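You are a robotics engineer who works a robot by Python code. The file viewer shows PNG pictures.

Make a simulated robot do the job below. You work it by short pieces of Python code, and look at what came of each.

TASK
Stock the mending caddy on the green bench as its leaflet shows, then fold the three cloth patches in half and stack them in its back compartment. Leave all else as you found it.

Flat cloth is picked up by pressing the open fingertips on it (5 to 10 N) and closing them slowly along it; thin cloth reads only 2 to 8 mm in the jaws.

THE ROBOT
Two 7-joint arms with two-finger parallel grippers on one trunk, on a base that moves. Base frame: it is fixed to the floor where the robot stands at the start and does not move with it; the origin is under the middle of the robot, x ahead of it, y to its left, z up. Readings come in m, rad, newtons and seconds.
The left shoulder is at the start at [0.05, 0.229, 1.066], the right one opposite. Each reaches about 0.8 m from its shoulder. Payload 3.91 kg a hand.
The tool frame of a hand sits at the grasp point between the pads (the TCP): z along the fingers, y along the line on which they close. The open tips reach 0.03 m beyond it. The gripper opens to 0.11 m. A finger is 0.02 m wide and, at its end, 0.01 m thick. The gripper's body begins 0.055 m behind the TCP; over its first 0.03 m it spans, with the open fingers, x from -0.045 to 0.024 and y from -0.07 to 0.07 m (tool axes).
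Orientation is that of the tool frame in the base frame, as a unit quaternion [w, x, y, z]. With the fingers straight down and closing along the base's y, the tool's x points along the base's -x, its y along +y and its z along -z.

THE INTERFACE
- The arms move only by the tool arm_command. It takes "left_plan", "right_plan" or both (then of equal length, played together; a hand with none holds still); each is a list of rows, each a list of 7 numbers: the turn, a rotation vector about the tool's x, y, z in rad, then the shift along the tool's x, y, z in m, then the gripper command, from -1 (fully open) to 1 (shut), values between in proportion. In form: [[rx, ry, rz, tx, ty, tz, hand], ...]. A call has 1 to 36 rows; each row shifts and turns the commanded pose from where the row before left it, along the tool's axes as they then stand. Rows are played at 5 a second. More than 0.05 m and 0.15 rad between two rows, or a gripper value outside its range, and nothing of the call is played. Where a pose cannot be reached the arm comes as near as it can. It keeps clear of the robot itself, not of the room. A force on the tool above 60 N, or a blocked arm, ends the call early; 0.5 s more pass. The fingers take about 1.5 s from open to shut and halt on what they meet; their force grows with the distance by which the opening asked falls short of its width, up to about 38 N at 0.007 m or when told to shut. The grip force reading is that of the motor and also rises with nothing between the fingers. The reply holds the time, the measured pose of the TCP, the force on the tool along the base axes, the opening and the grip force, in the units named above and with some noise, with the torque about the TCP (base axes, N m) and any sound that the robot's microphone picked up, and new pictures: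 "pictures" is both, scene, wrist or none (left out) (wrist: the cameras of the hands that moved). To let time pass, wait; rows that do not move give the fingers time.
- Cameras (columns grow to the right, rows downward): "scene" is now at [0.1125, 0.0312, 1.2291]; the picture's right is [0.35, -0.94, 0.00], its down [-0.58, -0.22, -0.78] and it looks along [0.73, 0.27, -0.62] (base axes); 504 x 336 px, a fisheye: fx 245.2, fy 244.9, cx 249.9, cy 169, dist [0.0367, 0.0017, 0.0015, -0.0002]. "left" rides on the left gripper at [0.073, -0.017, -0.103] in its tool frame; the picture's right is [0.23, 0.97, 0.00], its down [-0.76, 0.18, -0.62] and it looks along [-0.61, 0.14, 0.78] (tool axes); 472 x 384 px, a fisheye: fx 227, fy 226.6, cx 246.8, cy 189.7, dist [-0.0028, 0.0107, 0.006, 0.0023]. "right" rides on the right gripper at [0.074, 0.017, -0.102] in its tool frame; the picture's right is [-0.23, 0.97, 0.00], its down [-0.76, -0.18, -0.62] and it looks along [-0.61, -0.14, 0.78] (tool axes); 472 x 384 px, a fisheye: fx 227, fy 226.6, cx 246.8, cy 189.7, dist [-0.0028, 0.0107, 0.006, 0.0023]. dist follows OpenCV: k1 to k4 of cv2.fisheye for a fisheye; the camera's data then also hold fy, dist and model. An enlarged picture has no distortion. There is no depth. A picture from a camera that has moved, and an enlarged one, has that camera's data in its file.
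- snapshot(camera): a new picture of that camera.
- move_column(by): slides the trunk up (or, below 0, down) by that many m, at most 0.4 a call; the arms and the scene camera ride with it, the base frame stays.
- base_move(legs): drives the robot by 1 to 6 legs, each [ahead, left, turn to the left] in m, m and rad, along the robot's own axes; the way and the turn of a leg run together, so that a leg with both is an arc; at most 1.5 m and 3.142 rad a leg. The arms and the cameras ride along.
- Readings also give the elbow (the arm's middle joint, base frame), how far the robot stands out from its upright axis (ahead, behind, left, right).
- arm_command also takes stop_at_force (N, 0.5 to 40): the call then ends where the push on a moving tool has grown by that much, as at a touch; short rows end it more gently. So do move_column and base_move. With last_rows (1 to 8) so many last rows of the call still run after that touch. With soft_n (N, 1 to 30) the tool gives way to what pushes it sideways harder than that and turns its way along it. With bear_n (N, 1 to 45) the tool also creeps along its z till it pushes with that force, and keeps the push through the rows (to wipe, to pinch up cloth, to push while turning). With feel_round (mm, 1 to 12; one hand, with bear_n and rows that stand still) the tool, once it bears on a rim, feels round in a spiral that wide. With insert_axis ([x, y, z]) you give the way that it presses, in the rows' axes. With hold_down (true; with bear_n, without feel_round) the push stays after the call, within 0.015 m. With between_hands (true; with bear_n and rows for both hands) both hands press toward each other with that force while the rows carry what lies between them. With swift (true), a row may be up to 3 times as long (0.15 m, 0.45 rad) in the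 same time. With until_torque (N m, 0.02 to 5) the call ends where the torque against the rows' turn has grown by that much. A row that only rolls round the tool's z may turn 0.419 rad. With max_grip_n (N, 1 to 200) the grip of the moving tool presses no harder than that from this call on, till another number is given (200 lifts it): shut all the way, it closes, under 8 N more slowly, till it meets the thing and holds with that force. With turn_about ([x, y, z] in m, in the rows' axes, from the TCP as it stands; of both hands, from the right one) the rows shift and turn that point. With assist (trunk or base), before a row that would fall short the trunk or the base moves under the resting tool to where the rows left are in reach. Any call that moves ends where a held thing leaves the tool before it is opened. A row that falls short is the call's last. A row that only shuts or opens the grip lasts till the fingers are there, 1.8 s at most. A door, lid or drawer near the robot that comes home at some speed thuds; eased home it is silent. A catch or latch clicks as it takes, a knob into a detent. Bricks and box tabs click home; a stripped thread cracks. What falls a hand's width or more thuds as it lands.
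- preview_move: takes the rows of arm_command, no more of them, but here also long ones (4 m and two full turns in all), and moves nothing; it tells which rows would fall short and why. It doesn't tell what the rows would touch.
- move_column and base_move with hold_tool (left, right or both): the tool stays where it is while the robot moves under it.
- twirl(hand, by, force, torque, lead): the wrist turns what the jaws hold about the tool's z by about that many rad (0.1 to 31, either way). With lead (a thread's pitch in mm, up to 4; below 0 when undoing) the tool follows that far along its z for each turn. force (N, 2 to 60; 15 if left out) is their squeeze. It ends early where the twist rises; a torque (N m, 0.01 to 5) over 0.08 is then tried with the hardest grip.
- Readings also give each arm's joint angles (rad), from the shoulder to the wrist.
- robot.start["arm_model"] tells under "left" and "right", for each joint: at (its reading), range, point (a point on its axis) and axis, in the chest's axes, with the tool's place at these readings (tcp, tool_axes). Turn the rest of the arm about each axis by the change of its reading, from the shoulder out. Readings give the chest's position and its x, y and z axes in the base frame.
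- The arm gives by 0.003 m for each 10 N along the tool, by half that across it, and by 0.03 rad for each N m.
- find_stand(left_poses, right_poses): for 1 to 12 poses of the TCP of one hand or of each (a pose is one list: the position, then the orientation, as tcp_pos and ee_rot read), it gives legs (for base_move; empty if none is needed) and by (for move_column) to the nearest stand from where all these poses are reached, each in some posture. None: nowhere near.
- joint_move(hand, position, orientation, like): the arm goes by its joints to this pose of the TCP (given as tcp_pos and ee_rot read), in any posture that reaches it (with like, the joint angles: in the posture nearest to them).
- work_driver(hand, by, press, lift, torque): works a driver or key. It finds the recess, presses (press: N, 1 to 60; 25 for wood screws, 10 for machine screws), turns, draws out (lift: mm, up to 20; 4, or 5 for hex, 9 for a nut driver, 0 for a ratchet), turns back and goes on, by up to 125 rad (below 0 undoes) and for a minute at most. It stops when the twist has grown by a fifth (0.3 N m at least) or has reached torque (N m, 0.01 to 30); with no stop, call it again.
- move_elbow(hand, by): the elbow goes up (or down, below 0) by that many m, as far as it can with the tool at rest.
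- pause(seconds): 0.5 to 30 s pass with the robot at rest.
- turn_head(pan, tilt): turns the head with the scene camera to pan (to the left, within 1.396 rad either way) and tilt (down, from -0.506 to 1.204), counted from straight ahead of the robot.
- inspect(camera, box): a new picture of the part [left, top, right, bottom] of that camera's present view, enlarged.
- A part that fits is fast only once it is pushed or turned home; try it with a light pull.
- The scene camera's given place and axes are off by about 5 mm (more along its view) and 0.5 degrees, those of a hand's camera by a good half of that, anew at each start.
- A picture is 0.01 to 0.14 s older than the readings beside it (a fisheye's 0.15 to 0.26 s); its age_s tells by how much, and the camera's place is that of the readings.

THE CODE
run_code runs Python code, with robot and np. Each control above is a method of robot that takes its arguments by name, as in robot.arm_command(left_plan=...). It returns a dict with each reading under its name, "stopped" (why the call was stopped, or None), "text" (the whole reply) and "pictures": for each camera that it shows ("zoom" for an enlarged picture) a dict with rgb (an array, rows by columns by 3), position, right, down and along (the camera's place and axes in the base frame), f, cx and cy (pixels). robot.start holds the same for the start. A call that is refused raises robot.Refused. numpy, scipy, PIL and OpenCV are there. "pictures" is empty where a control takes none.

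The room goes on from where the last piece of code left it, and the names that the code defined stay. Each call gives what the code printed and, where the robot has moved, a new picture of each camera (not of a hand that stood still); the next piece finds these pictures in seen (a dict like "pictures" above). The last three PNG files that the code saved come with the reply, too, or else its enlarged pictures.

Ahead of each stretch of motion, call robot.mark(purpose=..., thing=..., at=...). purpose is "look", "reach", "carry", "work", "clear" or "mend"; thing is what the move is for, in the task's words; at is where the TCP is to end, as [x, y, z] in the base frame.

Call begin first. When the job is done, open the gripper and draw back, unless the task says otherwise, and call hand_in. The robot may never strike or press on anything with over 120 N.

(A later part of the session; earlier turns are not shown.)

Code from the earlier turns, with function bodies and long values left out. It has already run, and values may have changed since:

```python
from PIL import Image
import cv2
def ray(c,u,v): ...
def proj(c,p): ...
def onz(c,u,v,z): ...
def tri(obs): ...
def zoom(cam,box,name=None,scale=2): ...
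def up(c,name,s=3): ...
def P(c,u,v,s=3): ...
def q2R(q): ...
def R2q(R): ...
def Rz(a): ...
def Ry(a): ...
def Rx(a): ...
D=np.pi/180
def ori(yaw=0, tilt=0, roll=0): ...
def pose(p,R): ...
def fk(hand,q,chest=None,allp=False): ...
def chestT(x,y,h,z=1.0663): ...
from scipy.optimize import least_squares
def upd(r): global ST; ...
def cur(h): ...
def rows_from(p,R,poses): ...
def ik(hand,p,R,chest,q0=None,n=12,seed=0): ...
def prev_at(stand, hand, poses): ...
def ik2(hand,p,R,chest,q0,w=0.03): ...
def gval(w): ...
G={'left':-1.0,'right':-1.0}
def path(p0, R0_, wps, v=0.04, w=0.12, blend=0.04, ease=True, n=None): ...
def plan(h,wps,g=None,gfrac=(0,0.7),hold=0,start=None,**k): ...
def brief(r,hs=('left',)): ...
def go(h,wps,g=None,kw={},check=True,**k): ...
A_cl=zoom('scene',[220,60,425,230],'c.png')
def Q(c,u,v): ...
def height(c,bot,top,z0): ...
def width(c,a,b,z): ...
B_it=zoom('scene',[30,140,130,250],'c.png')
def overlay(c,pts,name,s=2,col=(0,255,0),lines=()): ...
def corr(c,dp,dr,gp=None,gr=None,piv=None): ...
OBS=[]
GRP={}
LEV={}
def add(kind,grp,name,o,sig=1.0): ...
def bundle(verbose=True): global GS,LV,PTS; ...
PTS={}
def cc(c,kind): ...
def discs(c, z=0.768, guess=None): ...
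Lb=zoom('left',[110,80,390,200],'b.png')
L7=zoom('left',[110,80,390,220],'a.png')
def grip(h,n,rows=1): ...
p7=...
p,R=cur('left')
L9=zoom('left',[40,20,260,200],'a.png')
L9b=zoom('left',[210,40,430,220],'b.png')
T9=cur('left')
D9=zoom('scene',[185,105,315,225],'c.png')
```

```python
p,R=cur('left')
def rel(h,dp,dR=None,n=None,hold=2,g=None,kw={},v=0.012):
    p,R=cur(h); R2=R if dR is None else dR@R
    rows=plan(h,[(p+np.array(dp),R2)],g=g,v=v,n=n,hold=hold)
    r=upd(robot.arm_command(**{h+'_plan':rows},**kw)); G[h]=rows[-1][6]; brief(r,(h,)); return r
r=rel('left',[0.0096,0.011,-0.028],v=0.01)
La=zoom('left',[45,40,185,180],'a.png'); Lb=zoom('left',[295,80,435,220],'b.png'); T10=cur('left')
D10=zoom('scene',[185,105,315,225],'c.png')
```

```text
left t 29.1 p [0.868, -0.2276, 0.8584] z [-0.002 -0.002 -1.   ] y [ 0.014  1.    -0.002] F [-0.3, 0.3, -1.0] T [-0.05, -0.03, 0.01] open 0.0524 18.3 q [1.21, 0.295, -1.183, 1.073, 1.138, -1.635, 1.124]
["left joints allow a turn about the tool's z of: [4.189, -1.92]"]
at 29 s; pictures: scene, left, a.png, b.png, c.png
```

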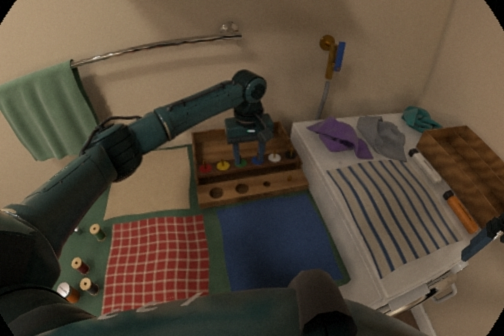

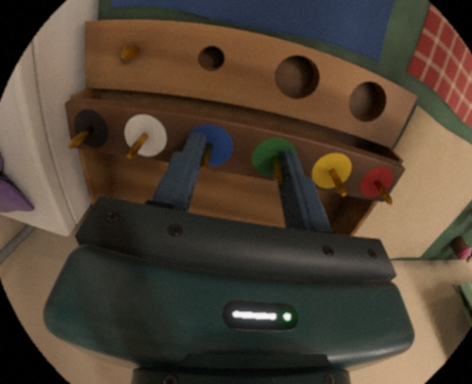

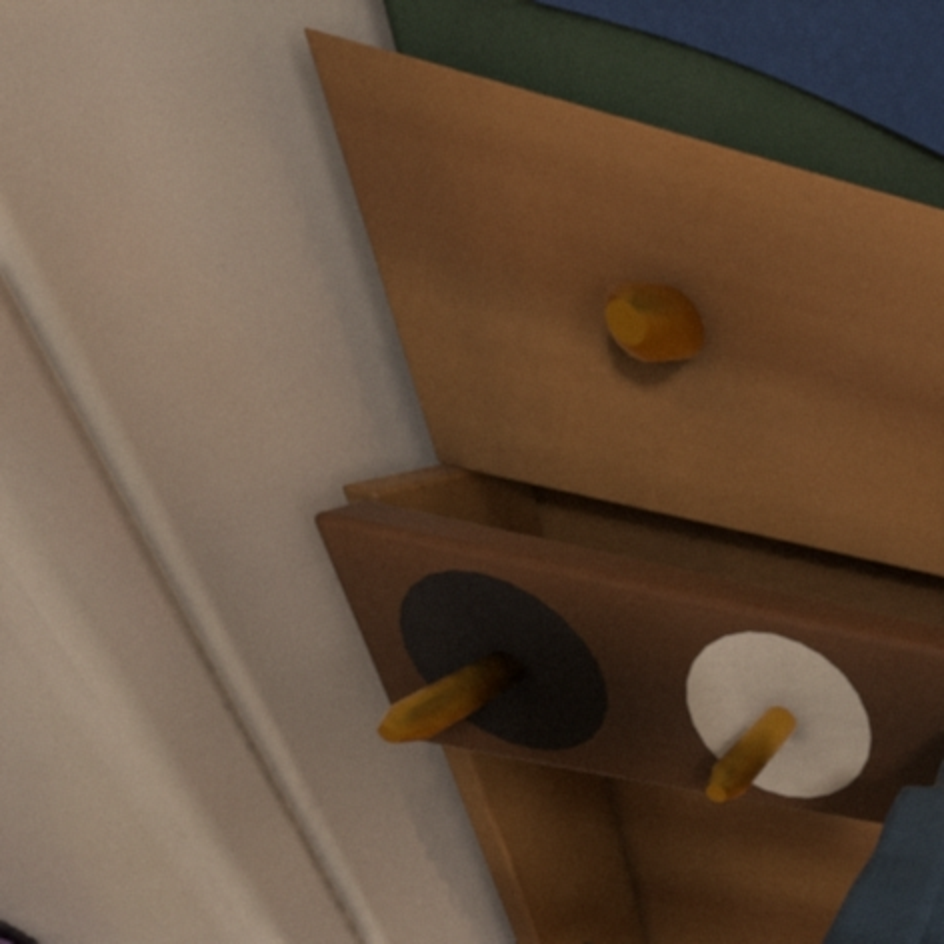

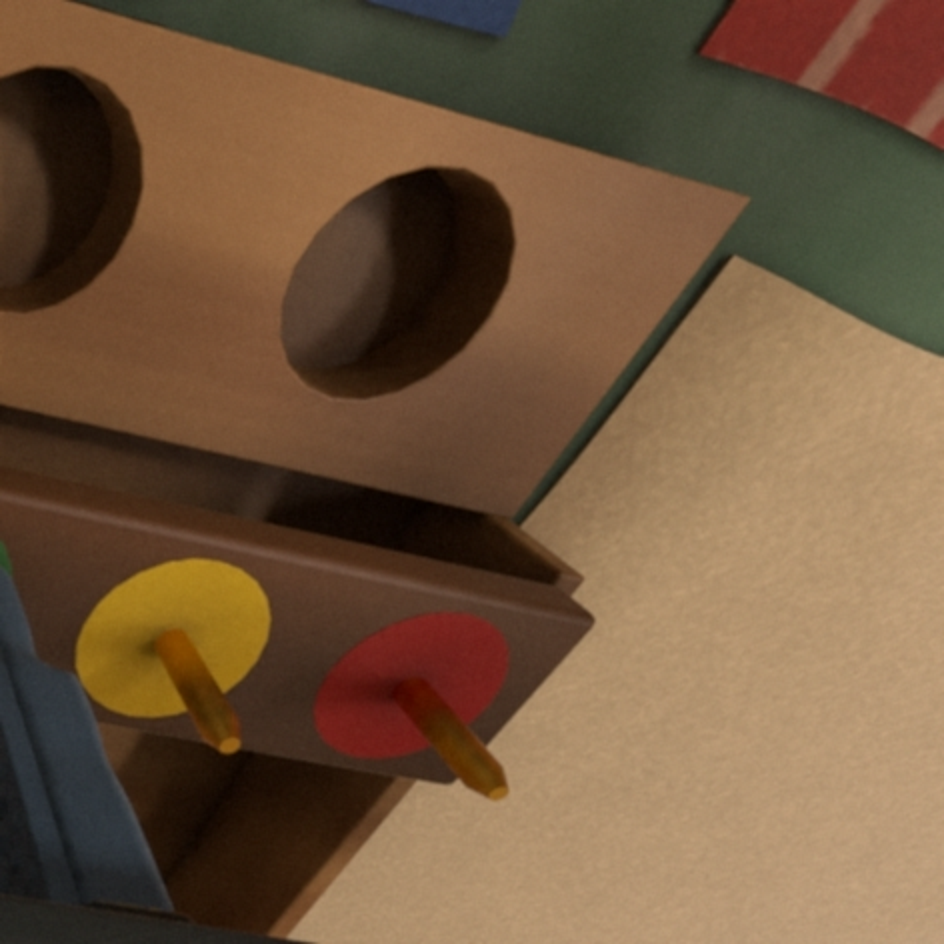

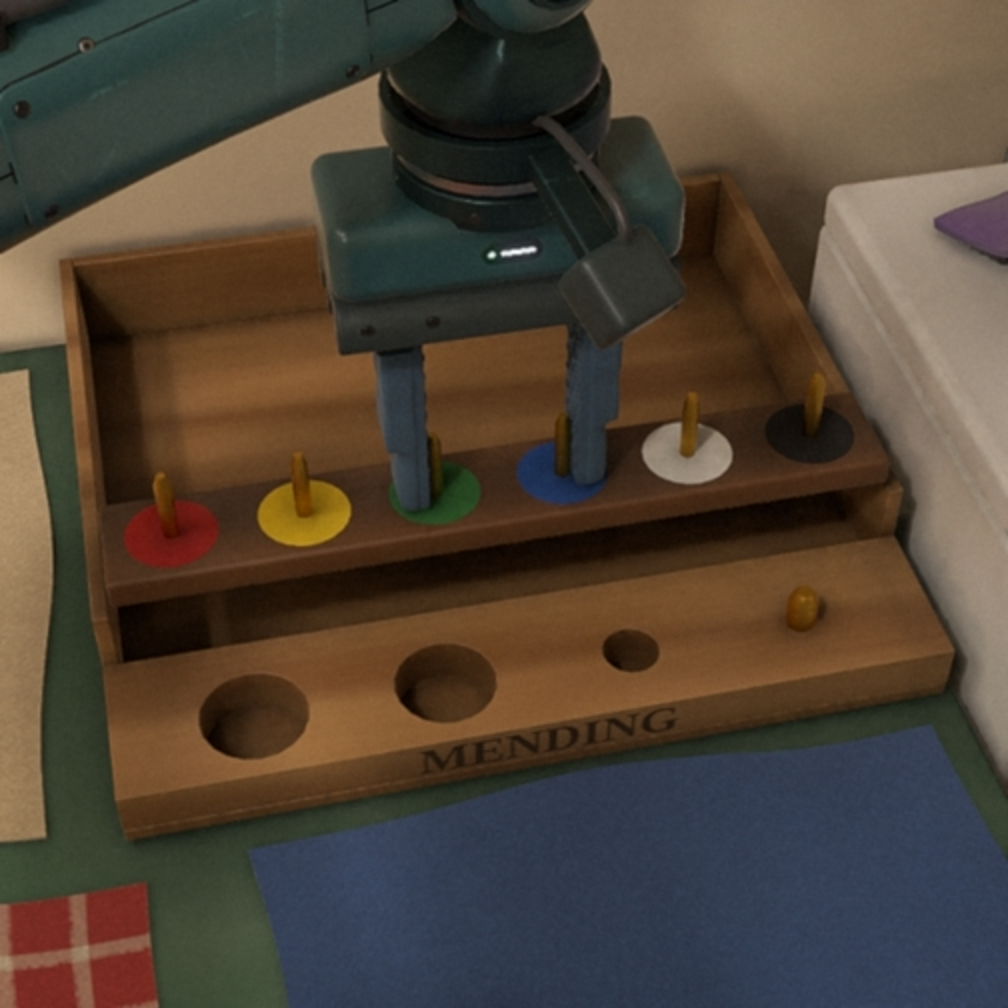

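```python
GRP['L10']=(T10[0],[.003]*3,[.006]*3)
OBS[:]=[o for o in OBS if o[3]!='peg']; LEV.pop('peg')
for n,uv in dict(FR=(305,28),sBR=(438,463),wR=(343,487),J_black=(503,659),J_white=(779,714),J_cR=(316,517)).items(): add('left','L10',n,Q(La,*uv),.8)
for n,uv in dict(h1=(397,282),FL=(750,199),sBL=(514,519),wL=(583,579),uBL=(503,39),rBR=(698,52),bFR=(734,255),J_yellow=(173,637),J_red=(411,685),J_cL=(594,620)).items(): add('left','L10',n,Q(Lb,*uv),.8)
for n,uv in dict(wR=(901,489),J_red=(171,533),J_yellow=(304,512),J_white=(687,453),J_black=(809,433),J_cL=(107,588),J_cR=(889,461)).items(): add('scene','B9',n,Q(D10,*uv),.7)
bundle()
for n in PTS:
    if n[0]=='J' or n in ('h1','h2','h3','FL','FR','sBL','sBR','wL','wR','dL','dR'): print(n,PTS[n])
```

```text
rms 0.45734234194137724 tip [-0.0006 -0.0002  0.0002]
{'scene': (array([-0.0025,  0.0025,  0.0069]), array([ 0.0018, -0.009 , -0.0159])), 'left': (array([ 0.0023,  0.0005, -0.0027]), array([-0.0009,  0.0004,  0.0029])), 'right': (array([0.0001, 0.001 , 0.0001]), array([-0.0018,  0.0008,  0.0009]))}
{'A': array([ 0.0002,  0.0013,  0.0001,  0.    , -0.0001, -0.0021]), 'B': array([-0.,  0.,  0., -0., -0.,  0.]), 'L2': array([ 0.0011,  0.0003,  0.0003, -0.0008, -0.0013,  0.0015]), 'L0': array([-0.0011, -0.0019, -0.0003,  0.0026,  0.0008, -0.0052]), 'R0': array([ 0.0013, -0.0001,  0.0008,  0.0012, -0.0021, -0.0004]), 'L9': array([-0.0008, -0.0003,  0.0008, -0.0047, -0.0004,  0.0026]), 'B9': array([ 0.    , -0.0002, -0.0002,  0.    ,  0.0003, -0.0008]), 'L10': array([-0.0005, -0.0003, -0.0005, -0.0017,  0.0008,  0.0012])}
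{'cloth': np.float64(0.7578508698779963), 'div': np.float64(0.8013475760348475), 'railtop': np.float64(0.7688095328999547), 'spooltop': np.float64(0.7981549967319918), 'step': np.float64(0.783043681401746), 'wall': np.float64(0.8067681405252498)}
[('A', 'bFL', array([-2. ,  1.6]))]
FL [ 0.7882 -0.0795  0.7828]
FR [ 0.7876 -0.3785  0.783 ]
J_black [ 0.8654 -0.3459  0.826 ]
J_cL [ 0.85   -0.0865  0.8204]
J_cR [ 0.8483 -0.3714  0.8225]
J_red [ 0.8685 -0.1109  0.8225]
J_white [ 0.866  -0.299   0.8253]
J_yellow [ 0.8677 -0.1581  0.8232]
dL [ 0.8877 -0.0871  0.8013]
dR [ 0.8884 -0.3694  0.8014]
h1 [ 0.8127 -0.1291  0.7831]
h2 [ 0.8129 -0.1968  0.7831]
h3 [ 0.8135 -0.2649  0.7831]
sBL [ 0.8477 -0.0794  0.7832]
sBR [ 0.8475 -0.3793  0.783 ]
wL [ 0.8483 -0.0798  0.8067]
wR [ 0.8481 -0.3788  0.8069]
at 29 s; pictures: none, as the robot has not moved
```

```python
p,R=cur('left'); R2=Rz(0.45*D)@R
robot.mark(purpose='carry',thing='spool rail',at=[p[0]+0.001,p[1]-0.0005,p[2]-0.049])
r=go('left',[(p+[0.001,-0.0005,-0.003],R2),(p+[0.001,-0.0005,-0.054],R2)],v=0.005,w=0.01,blend=0.001,kw=dict(stop_at_force=4))
D11=zoom('scene',[185,105,315,225],'c.png')
```

```text
left t 32.1 p [0.8693, -0.2286, 0.812] z [-0.002  0.004 -1.   ] y [0.008 1.    0.004] F [-0.2, 0.1, 0.4] T [0.18, -0.03, 0.02] open 0.0524 18.0 q [1.148, 0.258, -1.199, 0.986, 1.093, -1.55, 1.091]
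STOPPED stopped in row 13 (left hand): the force on the tool changed by as much as was asked; the commanded pose now lies on the row's line, as far along as the tool got
["left joints allow a turn about the tool's z of: [4.014, -2.443]", "stopped in row 13 (left hand): the force on the tool changed by as much as was asked; the commanded pose now lies on the row's line, as far along as the tool got"]
at 32 s; pictures: scene, left, c.png
```

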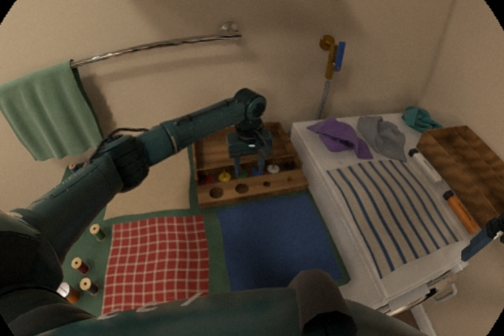

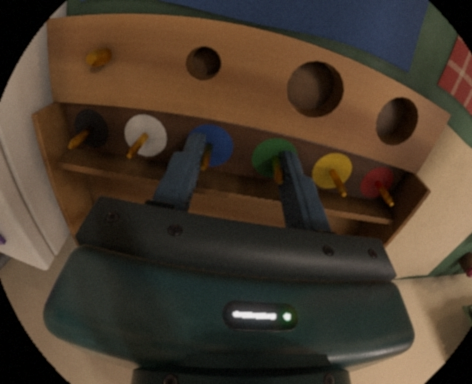

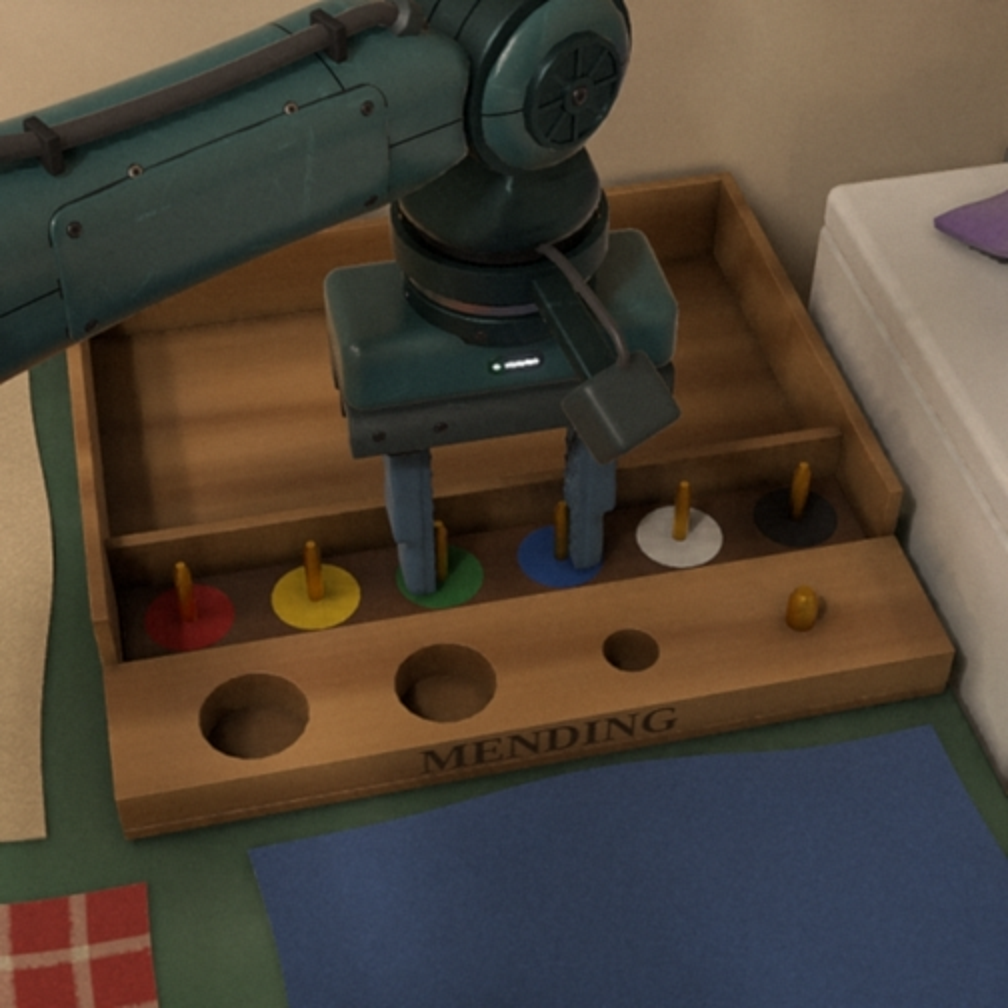

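```python
for n in PTS:
    if n.startswith('sp_') or n in('tin','thim'): print(n,PTS[n])
print('towel',tri([Q(cc(A_cl,'scene'),157,267),Q(cc(B_it,'scene'),838,131)]))
def release(h,w,rows=2):
    g=gval(w); r=upd(robot.arm_command(**{h+'_plan':[[0,0,0,0,0,0,g]]},pictures='none')); G[h]=g; brief(r,(h,)); return r
def tcp_for(top,R,s=0.009): return np.array(top)-[0,0,0.0015]-R[:,2]*(0.03-s)
robot.mark(purpose='clear',thing='spool rail',at=[0.869,-0.229,0.87])
r=release('left',0.066)
Rg=ori(-35,20); tg=tcp_for(PTS['sp_green'],Rg)
robot.mark(purpose='reach',thing='green spool',at=[float(x) for x in tg])
p,R=cur('left')
r=go('left',[(p+[0,0,0.07],R),(tg+[0,-0.06,0.07],Rg),(tg+[0,0,0.04],Rg)],g=gval(0.055),gfrac=(0.4,0.8),v=0.038,blend=0.03,hold=1)
def zat(cam,p,half,name=None,scale=2):
    c=robot.snapshot(camera=cam)['pictures'][cam]; u,v=proj(cc(c,cam),p)
    H,W=c['rgb'].shape[:2]; u=np.clip(u,half,W-half); v=np.clip(v,half,H-half)
    return cc(zoom(cam,[round(u-half),round(v-half),round(u+half),round(v+half)],name,scale),cam)
H1=zat('left',PTS['sp_green']-[0,0,0.02],50,'a.png')
D12=zoom('scene',[185,105,315,225],'c.png')
```

```text
sp_black [0.6016 0.2008 0.7982]
sp_blue [1.0094 0.3401 0.7981]
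sp_green [0.7473 0.1958 0.7982]
sp_red [0.6557 0.2334 0.7981]
sp_white [0.873  0.2999 0.7982]
sp_yellow [0.9311 0.2917 0.7981]
thim [0.7695 0.2697 0.7781]
tin [0.5872 0.256  0.8042]
towel (array([1.0111, 0.1845, 0.855 ]), [array([0.3, 0.7]), array([-1.3, -1. ])])
left t 32.7 p [0.8694, -0.2286, 0.8121] z [-0.002  0.004 -1.   ] y [0.008 1.    0.004] F [0.0, 0.4, 0.1] T [-0.06, 0.0, 0.0] open 0.0663 0.1 q [1.148, 0.258, -1.199, 0.986, 1.093, -1.55, 1.093]
["left joints allow a turn about the tool's z of: [4.014, -2.443]"]
left t 36.4 p [0.7394, 0.2007, 0.8532] z [ 0.284 -0.2   -0.938] y [ 0.569  0.823 -0.003] F [0.3, 0.1, -0.1] T [-0.03, 0.03, -0.02] open 0.0564 0.2 q [0.695, 1.979, -1.363, 2.225, 1.342, -0.541, 0.244]
["left joints allow a turn about the tool's z of: [6.283, -2.793]"]
at 36 s; pictures: scene, left, a.png, c.png
```

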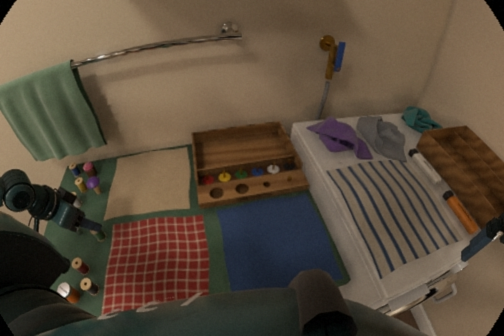

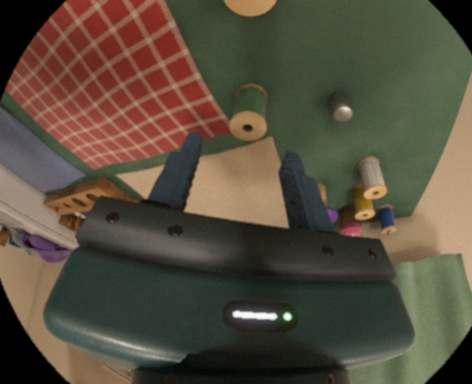

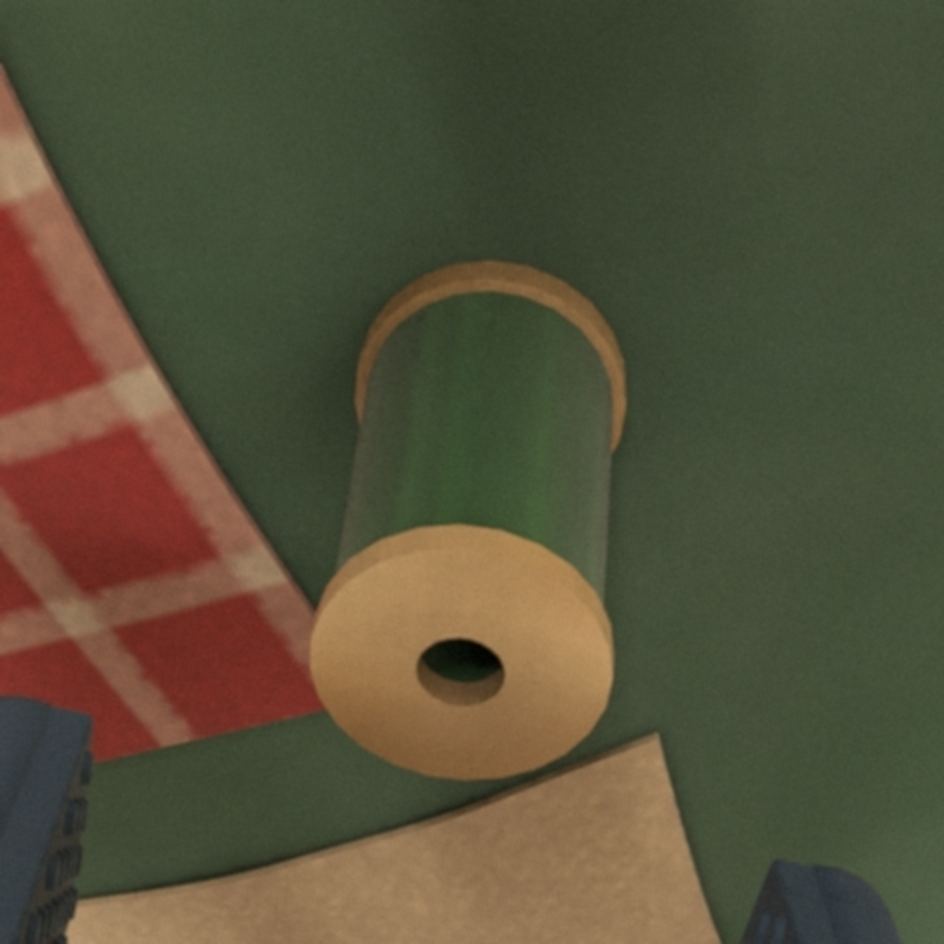

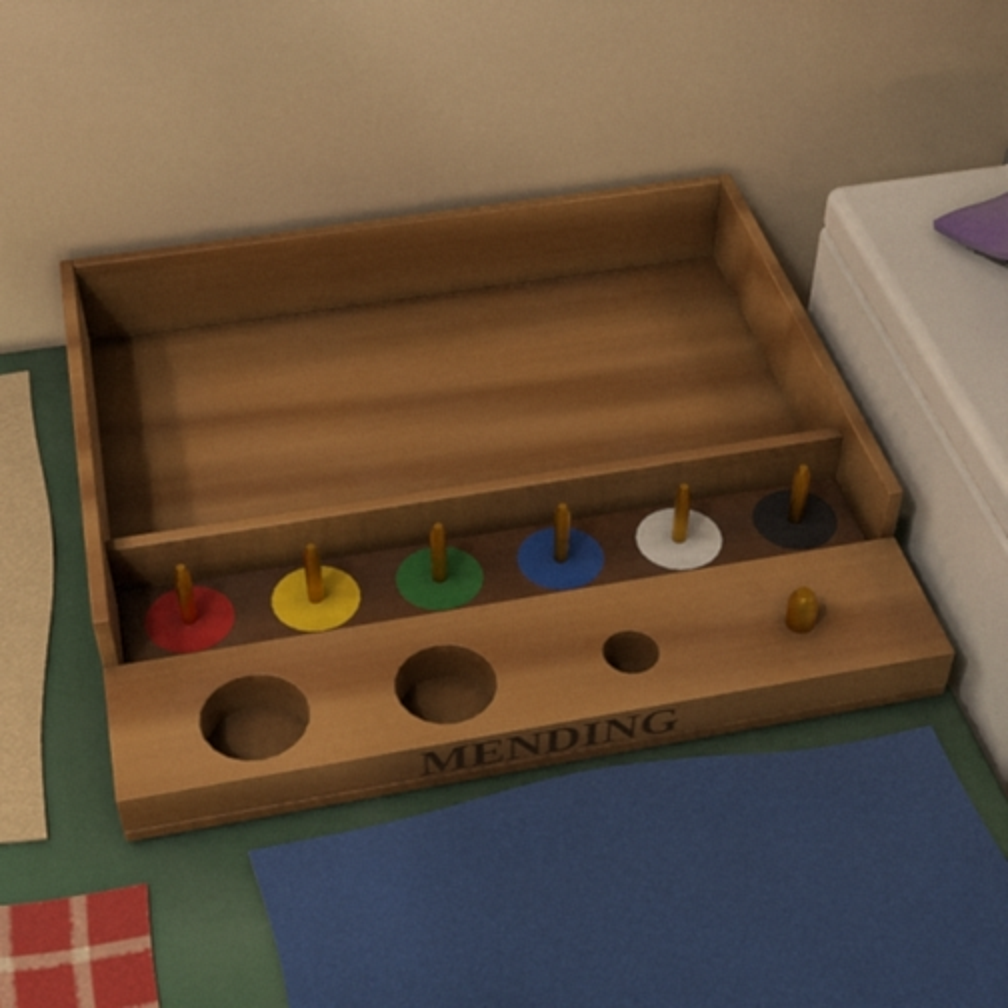

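```python
from scipy.ndimage import map_coordinates, gaussian_filter
def projN(c,Pn):
    d=np.asarray(Pn)-c['position']; z=d@c['along']
    return np.stack([c['cx']+c['f']*(d@c['right'])/z, c['cy']+c['f']*(d@c['down'])/z],-1)
def arc(c,cen,r,a0,a1,n=24,ax=None):
    # angles in degrees from the side facing the camera
    ax=np.array([0,0,1.]) if ax is None else ax/np.linalg.norm(ax)
    e1=c['position']-cen; e1=e1-ax*(e1@ax); e1/=np.linalg.norm(e1); e2=np.cross(ax,e1)
    a=np.linspace(a0,a1,n)*D
    return cen+r*(np.cos(a)[:,None]*e1+np.sin(a)[:,None]*e2)
def fit_edges(views,x0,rng=(8,4,2.5),prior=None,show=None,s=2):
    # views: list of (cam, fn(x)->list of 3D polylines)
    x=np.array(x0,float); ims=[gaussian_filter(np.sqrt(c['rgb'].astype(float)+8),(0.8,0.8,0)) for c,_ in views]
    for R_ in rng:
        data=[]
        for (c,fn),im in zip(views,ims):
            dd=[]
            for L in fn(x):
                uv=projN(c,L); t=np.gradient(uv,axis=0); t/=np.linalg.norm(t,axis=1)[:,None]; nrm=np.stack([-t[:,1],t[:,0]],1)
                ss=np.arange(-R_-0.5,R_+0.51,0.25); S=uv[:,None]+ss[None,:,None]*nrm[:,None]
                prof=sum(np.stack([map_coordinates(im[...,k],[S[...,1]+o*t[:,None,1],S[...,0]+o*t[:,None,0]],order=1,mode='nearest') for k in range(3)],-1) for o in (-1.5,0,1.5))/3
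                g=np.linalg.norm(prof[:,4:]-prof[:,:-4],axis=-1); sm=ss[2:-2]
                i=(g*np.exp(-0.5*(sm/(1.3*R_))**2)).argmax(1); gm=g[np.arange(len(i)),i]
                w=np.clip(gm/0.4,0,1)*((i>0)&(i<len(sm)-1))*(uv>2).all(1)*(uv[:,0]<im.shape[1]-3)*(uv[:,1]<im.shape[0]-3)
                dd.append((uv+sm[i][:,None]*nrm,nrm,w))
            data.append(dd)
        def f(x):
            out=[((projN(c,L)-e)*nr).sum(1)*w for (c,fn),dd in zip(views,data) for L,(e,nr,w) in zip(fn(x),dd)]
            if prior is not None: out.append(prior(x))
            return np.concatenate(out)
        so=least_squares(f,x,loss='cauchy',f_scale=max(R_/5,0.5),x_scale=0.001); x=so.x
    if show:
        outs=[]
        for (c,fn),dd in zip(views,data):
            im=np.array(Image.fromarray(c['rgb']).resize((int(c['rgb'].shape[1]*s),int(c['rgb'].shape[0]*s)),Image.BICUBIC))
            im=(255*(im/255.)**0.75).astype('uint8')
            for L in fn(x):
                for uv in projN(c,L): cv2.circle(im,tuple(int(a*16) for a in (uv+.5)*s-.5),20,(0,255,255),-1,cv2.LINE_AA,4)
            outs.append(im)
        h=max(o.shape[0] for o in outs); Image.fromarray(np.hstack([np.pad(o,((0,h-o.shape[0]),(0,0),(0,0))) for o in outs])).save(show)
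    return x,float(np.median(np.abs(so.fun)))
SP=dict(r=0.0142,h=0.042,rh=0.004)
def spool_lines(c,top,r=None,h=None,rh=None,ax=None,far=(110,250),held=False):
    r=r or SP['r']; h=h or SP['h']; rh=rh or SP['rh']; a=np.array([0,0,1.]) if ax is None else ax/np.linalg.norm(ax)
    return [arc(c,top,r,*((150,210) if held else far),20,a),arc(c,top-a*h,r,-75,75,30,a),arc(c,top,rh,-100,100,20,a)]
t0=onz(*Q(H1,460,671),0.797); print(t0)
x,e=fit_edges([(H1,lambda x:spool_lines(H1,np.r_[x[:2],0.797],x[2],x[3],x[4]))],[t0[0],t0[1],0.0142,0.042,0.004],show='a.png'); print(x,e)
```

```text
[0.7494 0.1952 0.797 ]
[0.7496 0.1951 0.0141 0.0427 0.0041] 0.01498402309662323
at 36 s; pictures: a.png
```

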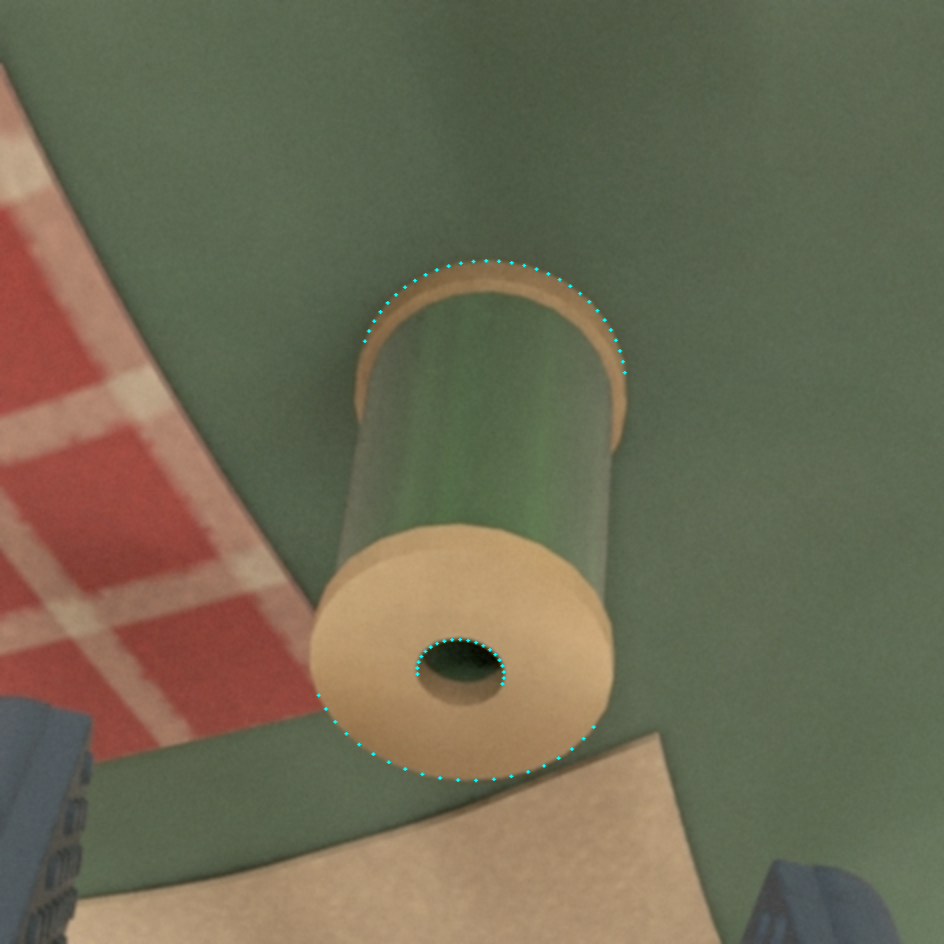

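```python
top=onz(*Q(H1,460,671),0.798); tg=tcp_for(top,Rg,0.010)
r=go('left',[(tg,Rg)],v=0.012,hold=2)
H2=zat('left',top-[0,0,0.02],55)
x,e=fit_edges([(H1,lambda x:spool_lines(H1,x[:3],x[3],x[4],x[5])),(H2,lambda x:spool_lines(H2,x[:3],x[3],x[4],x[5]))],[*top,0.014,0.0423,0.004],show='a.png',s=1.5); print(x,e)
p,R=cur('left'); print('tool',R.T@(x[:3]-p), 'tg',tg)
```

```text
left t 37.9 p [0.7424, 0.1986, 0.8152] z [ 0.28  -0.199 -0.939] y [ 0.579  0.816 -0.   ] F [-0.1, 0.0, 0.2] T [-0.02, -0.02, 0.0] open 0.0564 0.1 q [0.667, 1.876, -1.422, 2.159, 1.194, -0.497, 0.339]
["left joints allow a turn about the tool's z of: [6.283, -2.793]"]
[0.7459 0.1969 0.8012 0.0137 0.0407 0.0038] 0.34216568462223007
tool [0.0012 0.0006 0.0145] tg [0.7429 0.1995 0.8153]
at 38 s; pictures: scene, left, a.png
```

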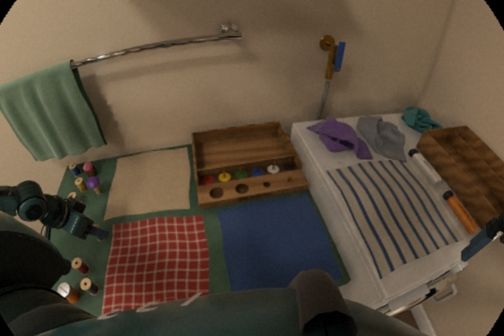

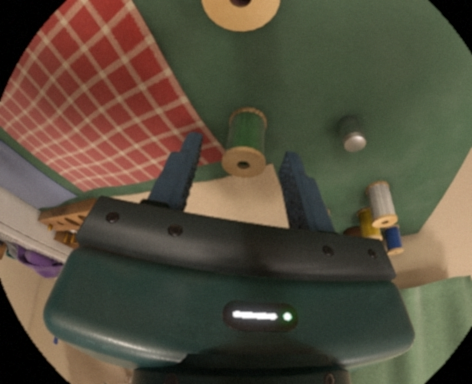

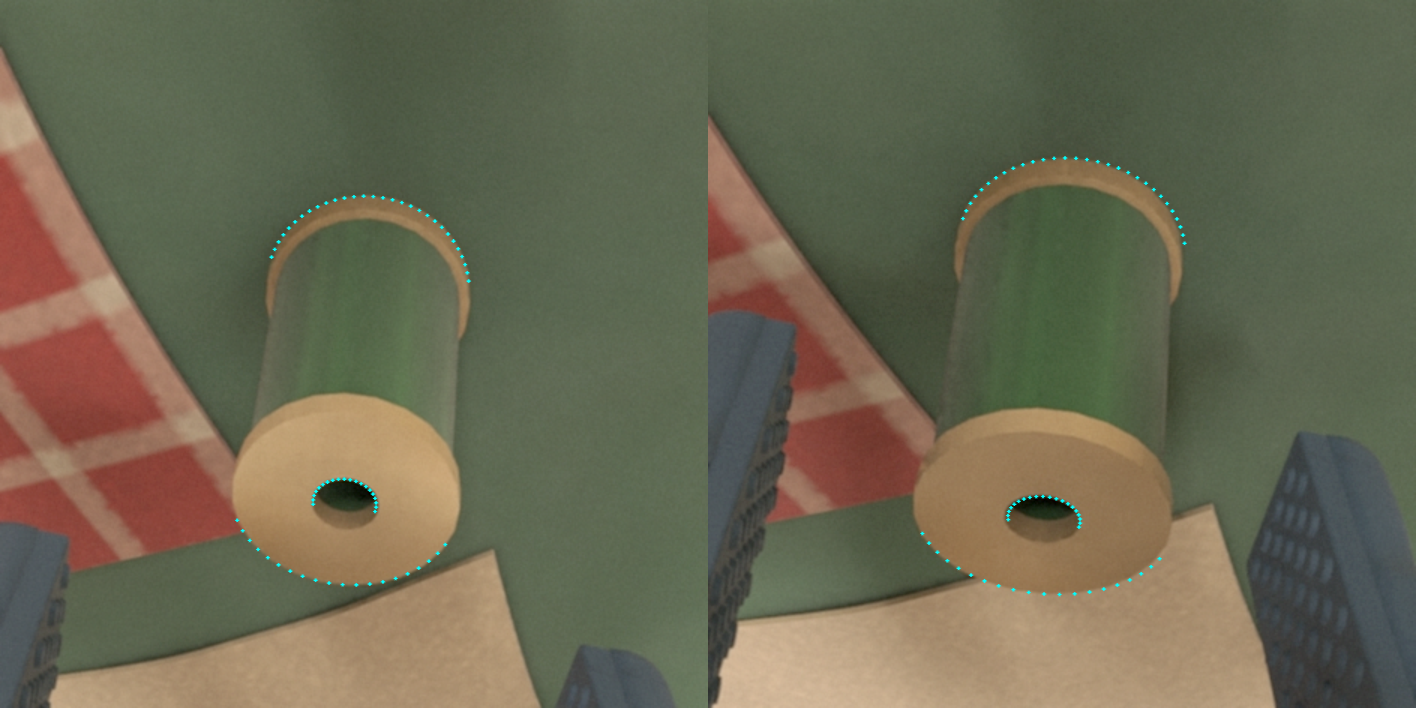

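```python
PINS={n:onz(*Q(cc(D12,'scene'),*uv),0.7765) for n,uv in dict(red=(191,618),yellow=(316,597),green=(439,576),blue=(561,557),white=(678,537),black=(794,518)).items()}
print(PINS)
r=grip('left',12)
H3=zat('left',top-[0,0,0.02],55)
x,e=fit_edges([(H3,lambda x:spool_lines(H3,x[:3],0.014,0.042,0.004,held=True))],[0.7475,0.196,0.799],show='a.png',s=1.5); print(x,e)
p,R=cur('left'); HELD=R.T@(x[:3]-p); HAX=R.T@np.array([0,0,1.]); print('tool',HELD)
```

```text
{'red': array([ 0.8709, -0.1118,  0.7765]), 'yellow': array([ 0.8712, -0.1587,  0.7765]), 'green': array([ 0.8717, -0.206 ,  0.7765]), 'blue': array([ 0.8712, -0.2537,  0.7765]), 'white': array([ 0.8717, -0.3006,  0.7765]), 'black': array([ 0.8718, -0.3481,  0.7765])}
left t 40.5 p [0.7424, 0.1988, 0.8152] z [ 0.28  -0.199 -0.939] y [ 0.579  0.816 -0.   ] F [-0.2, 0.2, 0.1] T [-0.04, -0.02, 0.0] open 0.0272 9.7 q [0.667, 1.878, -1.422, 2.159, 1.194, -0.497, 0.339]
["left joints allow a turn about the tool's z of: [6.283, -2.793]"]
[0.7482 0.1947 0.799 ] 0.21056202060468865
tool [-0.0011  0.      0.0177]
at 41 s; pictures: scene, left, a.png
```

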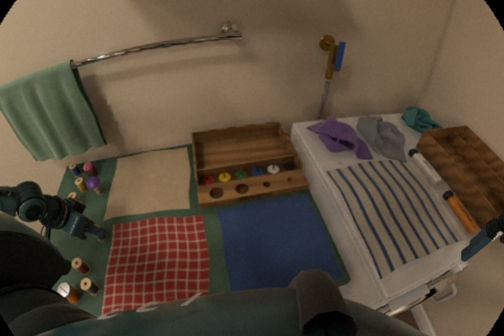

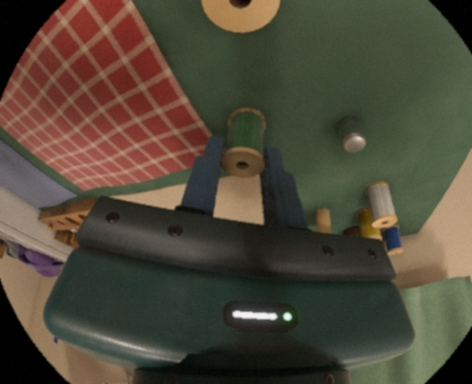

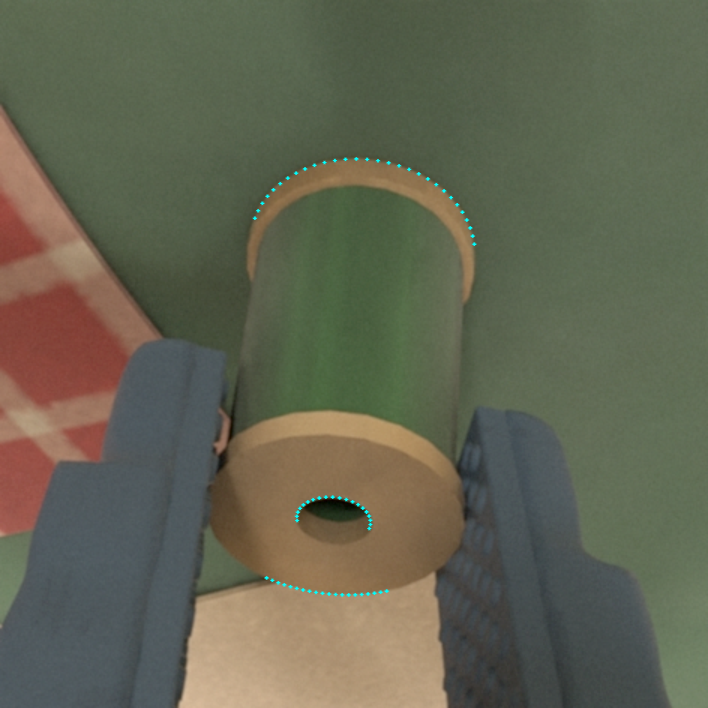

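```python
Rp=ori(-65,20)
def tcp_hold(top,R): return np.array(top)-R@HELD
tp=tcp_hold(PINS['green']+[-0.001,0,0.030+0.007+0.042],Rp)
robot.mark(purpose='carry',thing='green spool',at=[float(x) for x in tp-[0,0,0.037]])
p,R=cur('left')
r=go('left',[(p+[0.005,0,0.075],R),(tp+[-0.01,0.03,0.022],Rp),(tp,Rp)],v=0.038,blend=0.035,hold=3)
K1=zat('left',PINS['green']+[0,0,0.035],62,'a.png'); K2=zat('scene',PINS['green']+[0,0,0.04],28,'b.png')
```

```text
left t 44.2 p [0.8695, -0.1986, 0.8717] z [ 0.146 -0.311 -0.939] y [ 0.903  0.429 -0.002] F [-0.2, 0.4, 0.1] T [-0.05, -0.01, 0.01] open 0.0272 10.1 q [1.072, 0.59, -1.093, 1.494, 1.114, -1.358, 0.091]
["left joints allow a turn about the tool's z of: [3.142, -3.84]"]
at 44 s; pictures: scene, left, a.png, b.png
```

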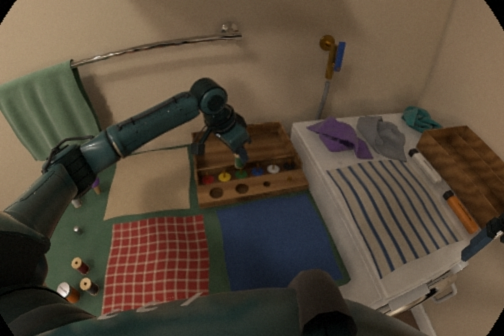

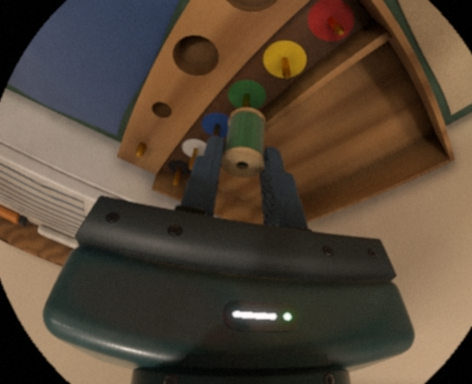

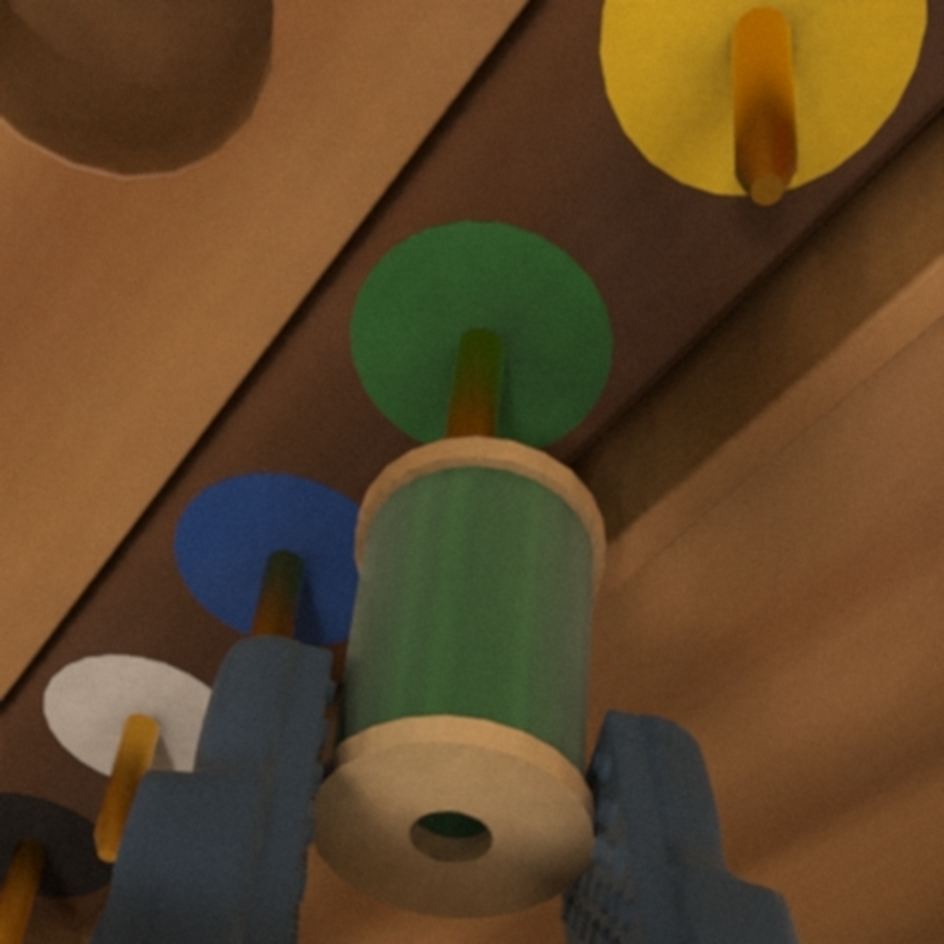

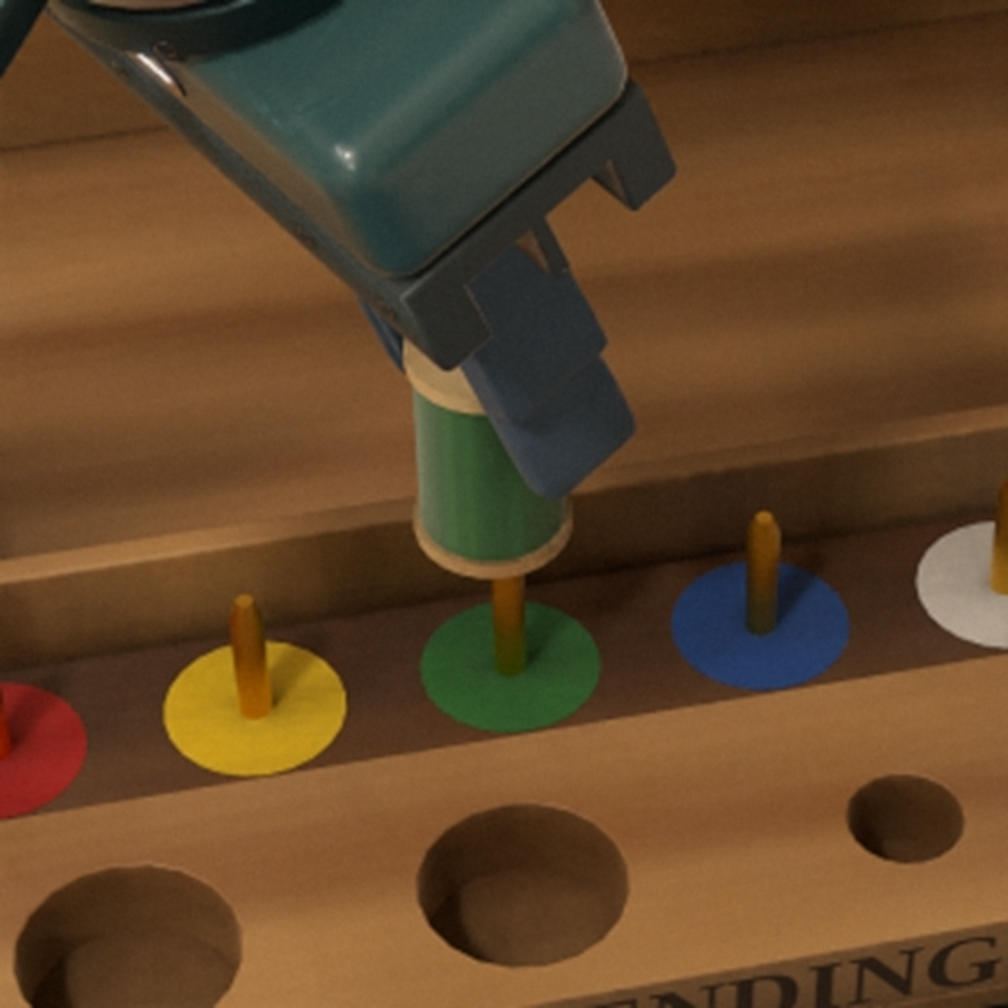

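```python
def shifted(c,d):
    e=dict(c); e['position']=c['position']+d; return e
RD=0.0165
def align(K1,K2,pin,hand='left',show='a.png',darc1=(-115,115),darc2=(-120,120),sarc2=(-80,80),use2=True):
    p,R=cur(hand); top=p+R@HELD; ax=R@HAX; bot=top-ax*0.042
    # x: pin(3), bottom(3), tilt(2), offset of the scene view(3), disc radius
    def A(x): return np.array([x[6],x[7],1.])/np.linalg.norm([x[6],x[7],1.])
    def f1(x): return spool_lines(K1,x[3:6]+A(x)*0.042,0.014,0.042,0.004,A(x),held=True)+[arc(K1,x[:3],x[11],*darc1,40)]
    def f2(x): return [arc(K2,x[3:6]+x[8:11],0.014,*sarc2,30,A(x)),arc(K2,x[:3]+x[8:11],x[11],*darc2,40)]
    pr=lambda x:np.r_[(x[6:8]-ax[:2])/0.03,x[8:11]/0.01,(x[11]-RD)/0.001]
    x0=np.r_[pin,bot,ax[:2],0,0,0,RD]
    # coarse: the disc alone in the hand view
    xd,_=fit_edges([(K1,lambda x:[arc(K1,np.r_[x,pin[2]],RD,*darc1,40)])],pin[:2],rng=(22,10,4)); x0[:2]=xd
    xs,_=fit_edges([(K2,lambda x:[arc(K2,np.r_[x,pin[2]],RD,*darc2,40)])],pin[:2],rng=(10,4)); x0[8:10]=xs-xd
    x,e=fit_edges([(K1,f1)]+([(K2,f2)] if use2 else []),x0,rng=(6,4,2.5,2),prior=pr,show=show,s=1.5)
    print('pin',x[:3],'bottom',x[3:6],'tilt',x[6:8],'off',x[8:11],'rd',round(x[11],5),'e',round(e,2)); print('pin-bottom',x[:3]-x[3:6],'told bottom',bot)
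    return x
x=align(K1,K2,PINS['green'])
```

```text
pin [ 0.8704 -0.207   0.7781] bottom [ 0.8723 -0.2051  0.8135] tilt [ 0.0078 -0.0029] off [-0.0005  0.0012 -0.0009] rd 0.01648 e 0.03
pin-bottom [-0.0019 -0.0019 -0.0354] told bottom [ 0.8725 -0.2051  0.8135]
at 44 s; pictures: a.png
```

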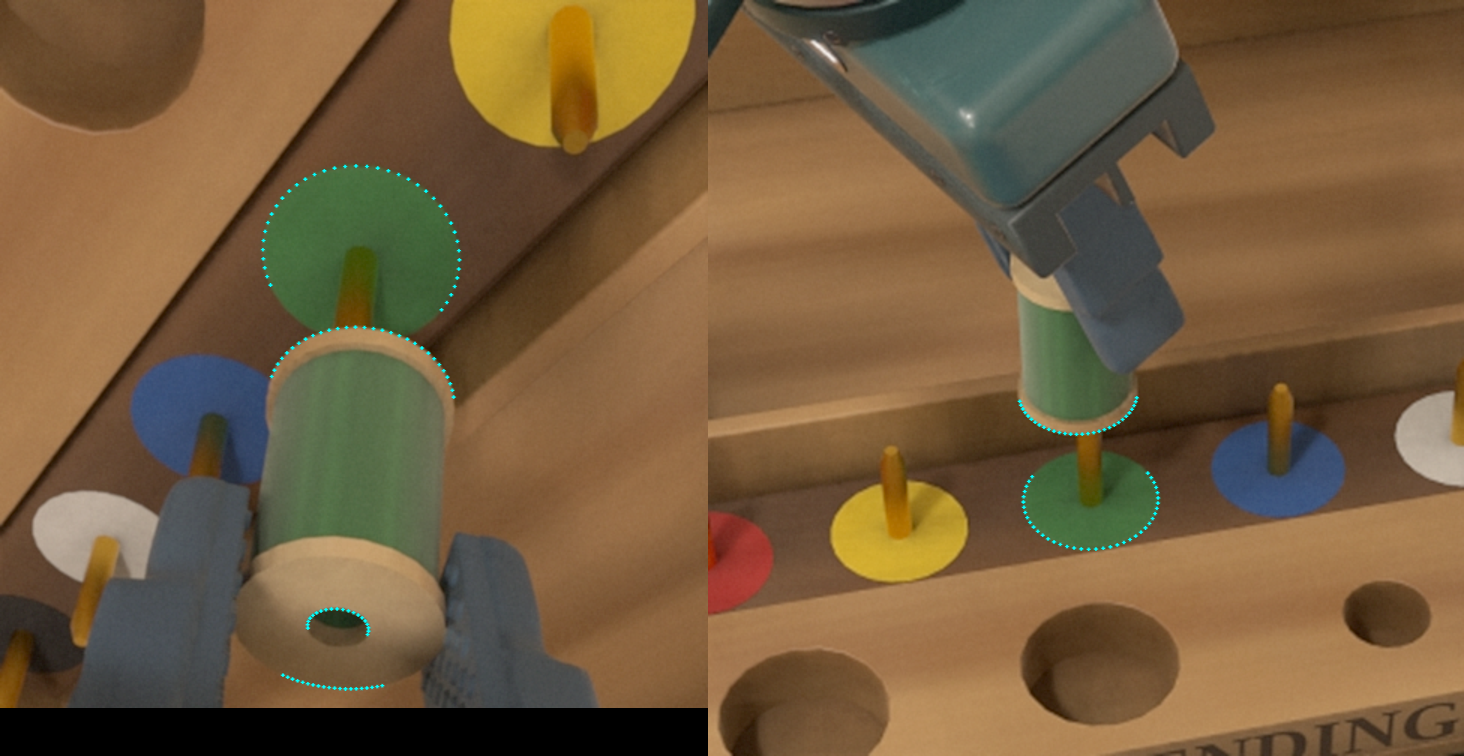

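```python
def insert(d,extra=0.002,f=3,h='left',lead=0.002):
    p,R=cur(h)
    rows=rows_from(p,R,[(p+[d[0]*.6,d[1]*.6,-lead/2],R,G[h]),(p+[d[0],d[1],-lead],R,G[h])]+[(p+[d[0],d[1],z],R,G[h]) for z in np.linspace(-lead,d[2]-extra,int(np.ceil((abs(d[2])+extra-lead)/0.0045))+1)[1:]])
    r=upd(robot.arm_command(**{h+'_plan':rows},stop_at_force=f,pictures='none')); brief(r,(h,))
    print('went',cur(h)[0]-p,'of',d); return r
r=insert(x[:3]-x[3:6])
K3=zat('left',PINS['green']+[0,0,0.025],62,'a.png'); K4=zat('scene',PINS['green']+[0,0,0.03],28,'b.png')
```

```text
left t 47.0 p [0.8683, -0.2005, 0.8362] z [ 0.149 -0.311 -0.939] y [0.903 0.429 0.001] F [-0.2, 0.5, 0.8] T [-0.02, -0.02, 0.02] open 0.0272 10.3 q [1.018, 0.571, -1.11, 1.454, 1.073, -1.292, 0.075]
STOPPED stopped in row 10 (left hand): the force on the tool changed by as much as was asked; the commanded pose now lies on the row's line, as far along as the tool got
["left joints allow a turn about the tool's z of: [3.142, -3.84]", "stopped in row 10 (left hand): the force on the tool changed by as much as was asked; the commanded pose now lies on the row's line, as far along as the tool got"]
went [-0.0012 -0.0019 -0.0355] of [-0.0019 -0.0019 -0.0354]
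at 47 s; pictures: scene, left, a.png, b.png
```

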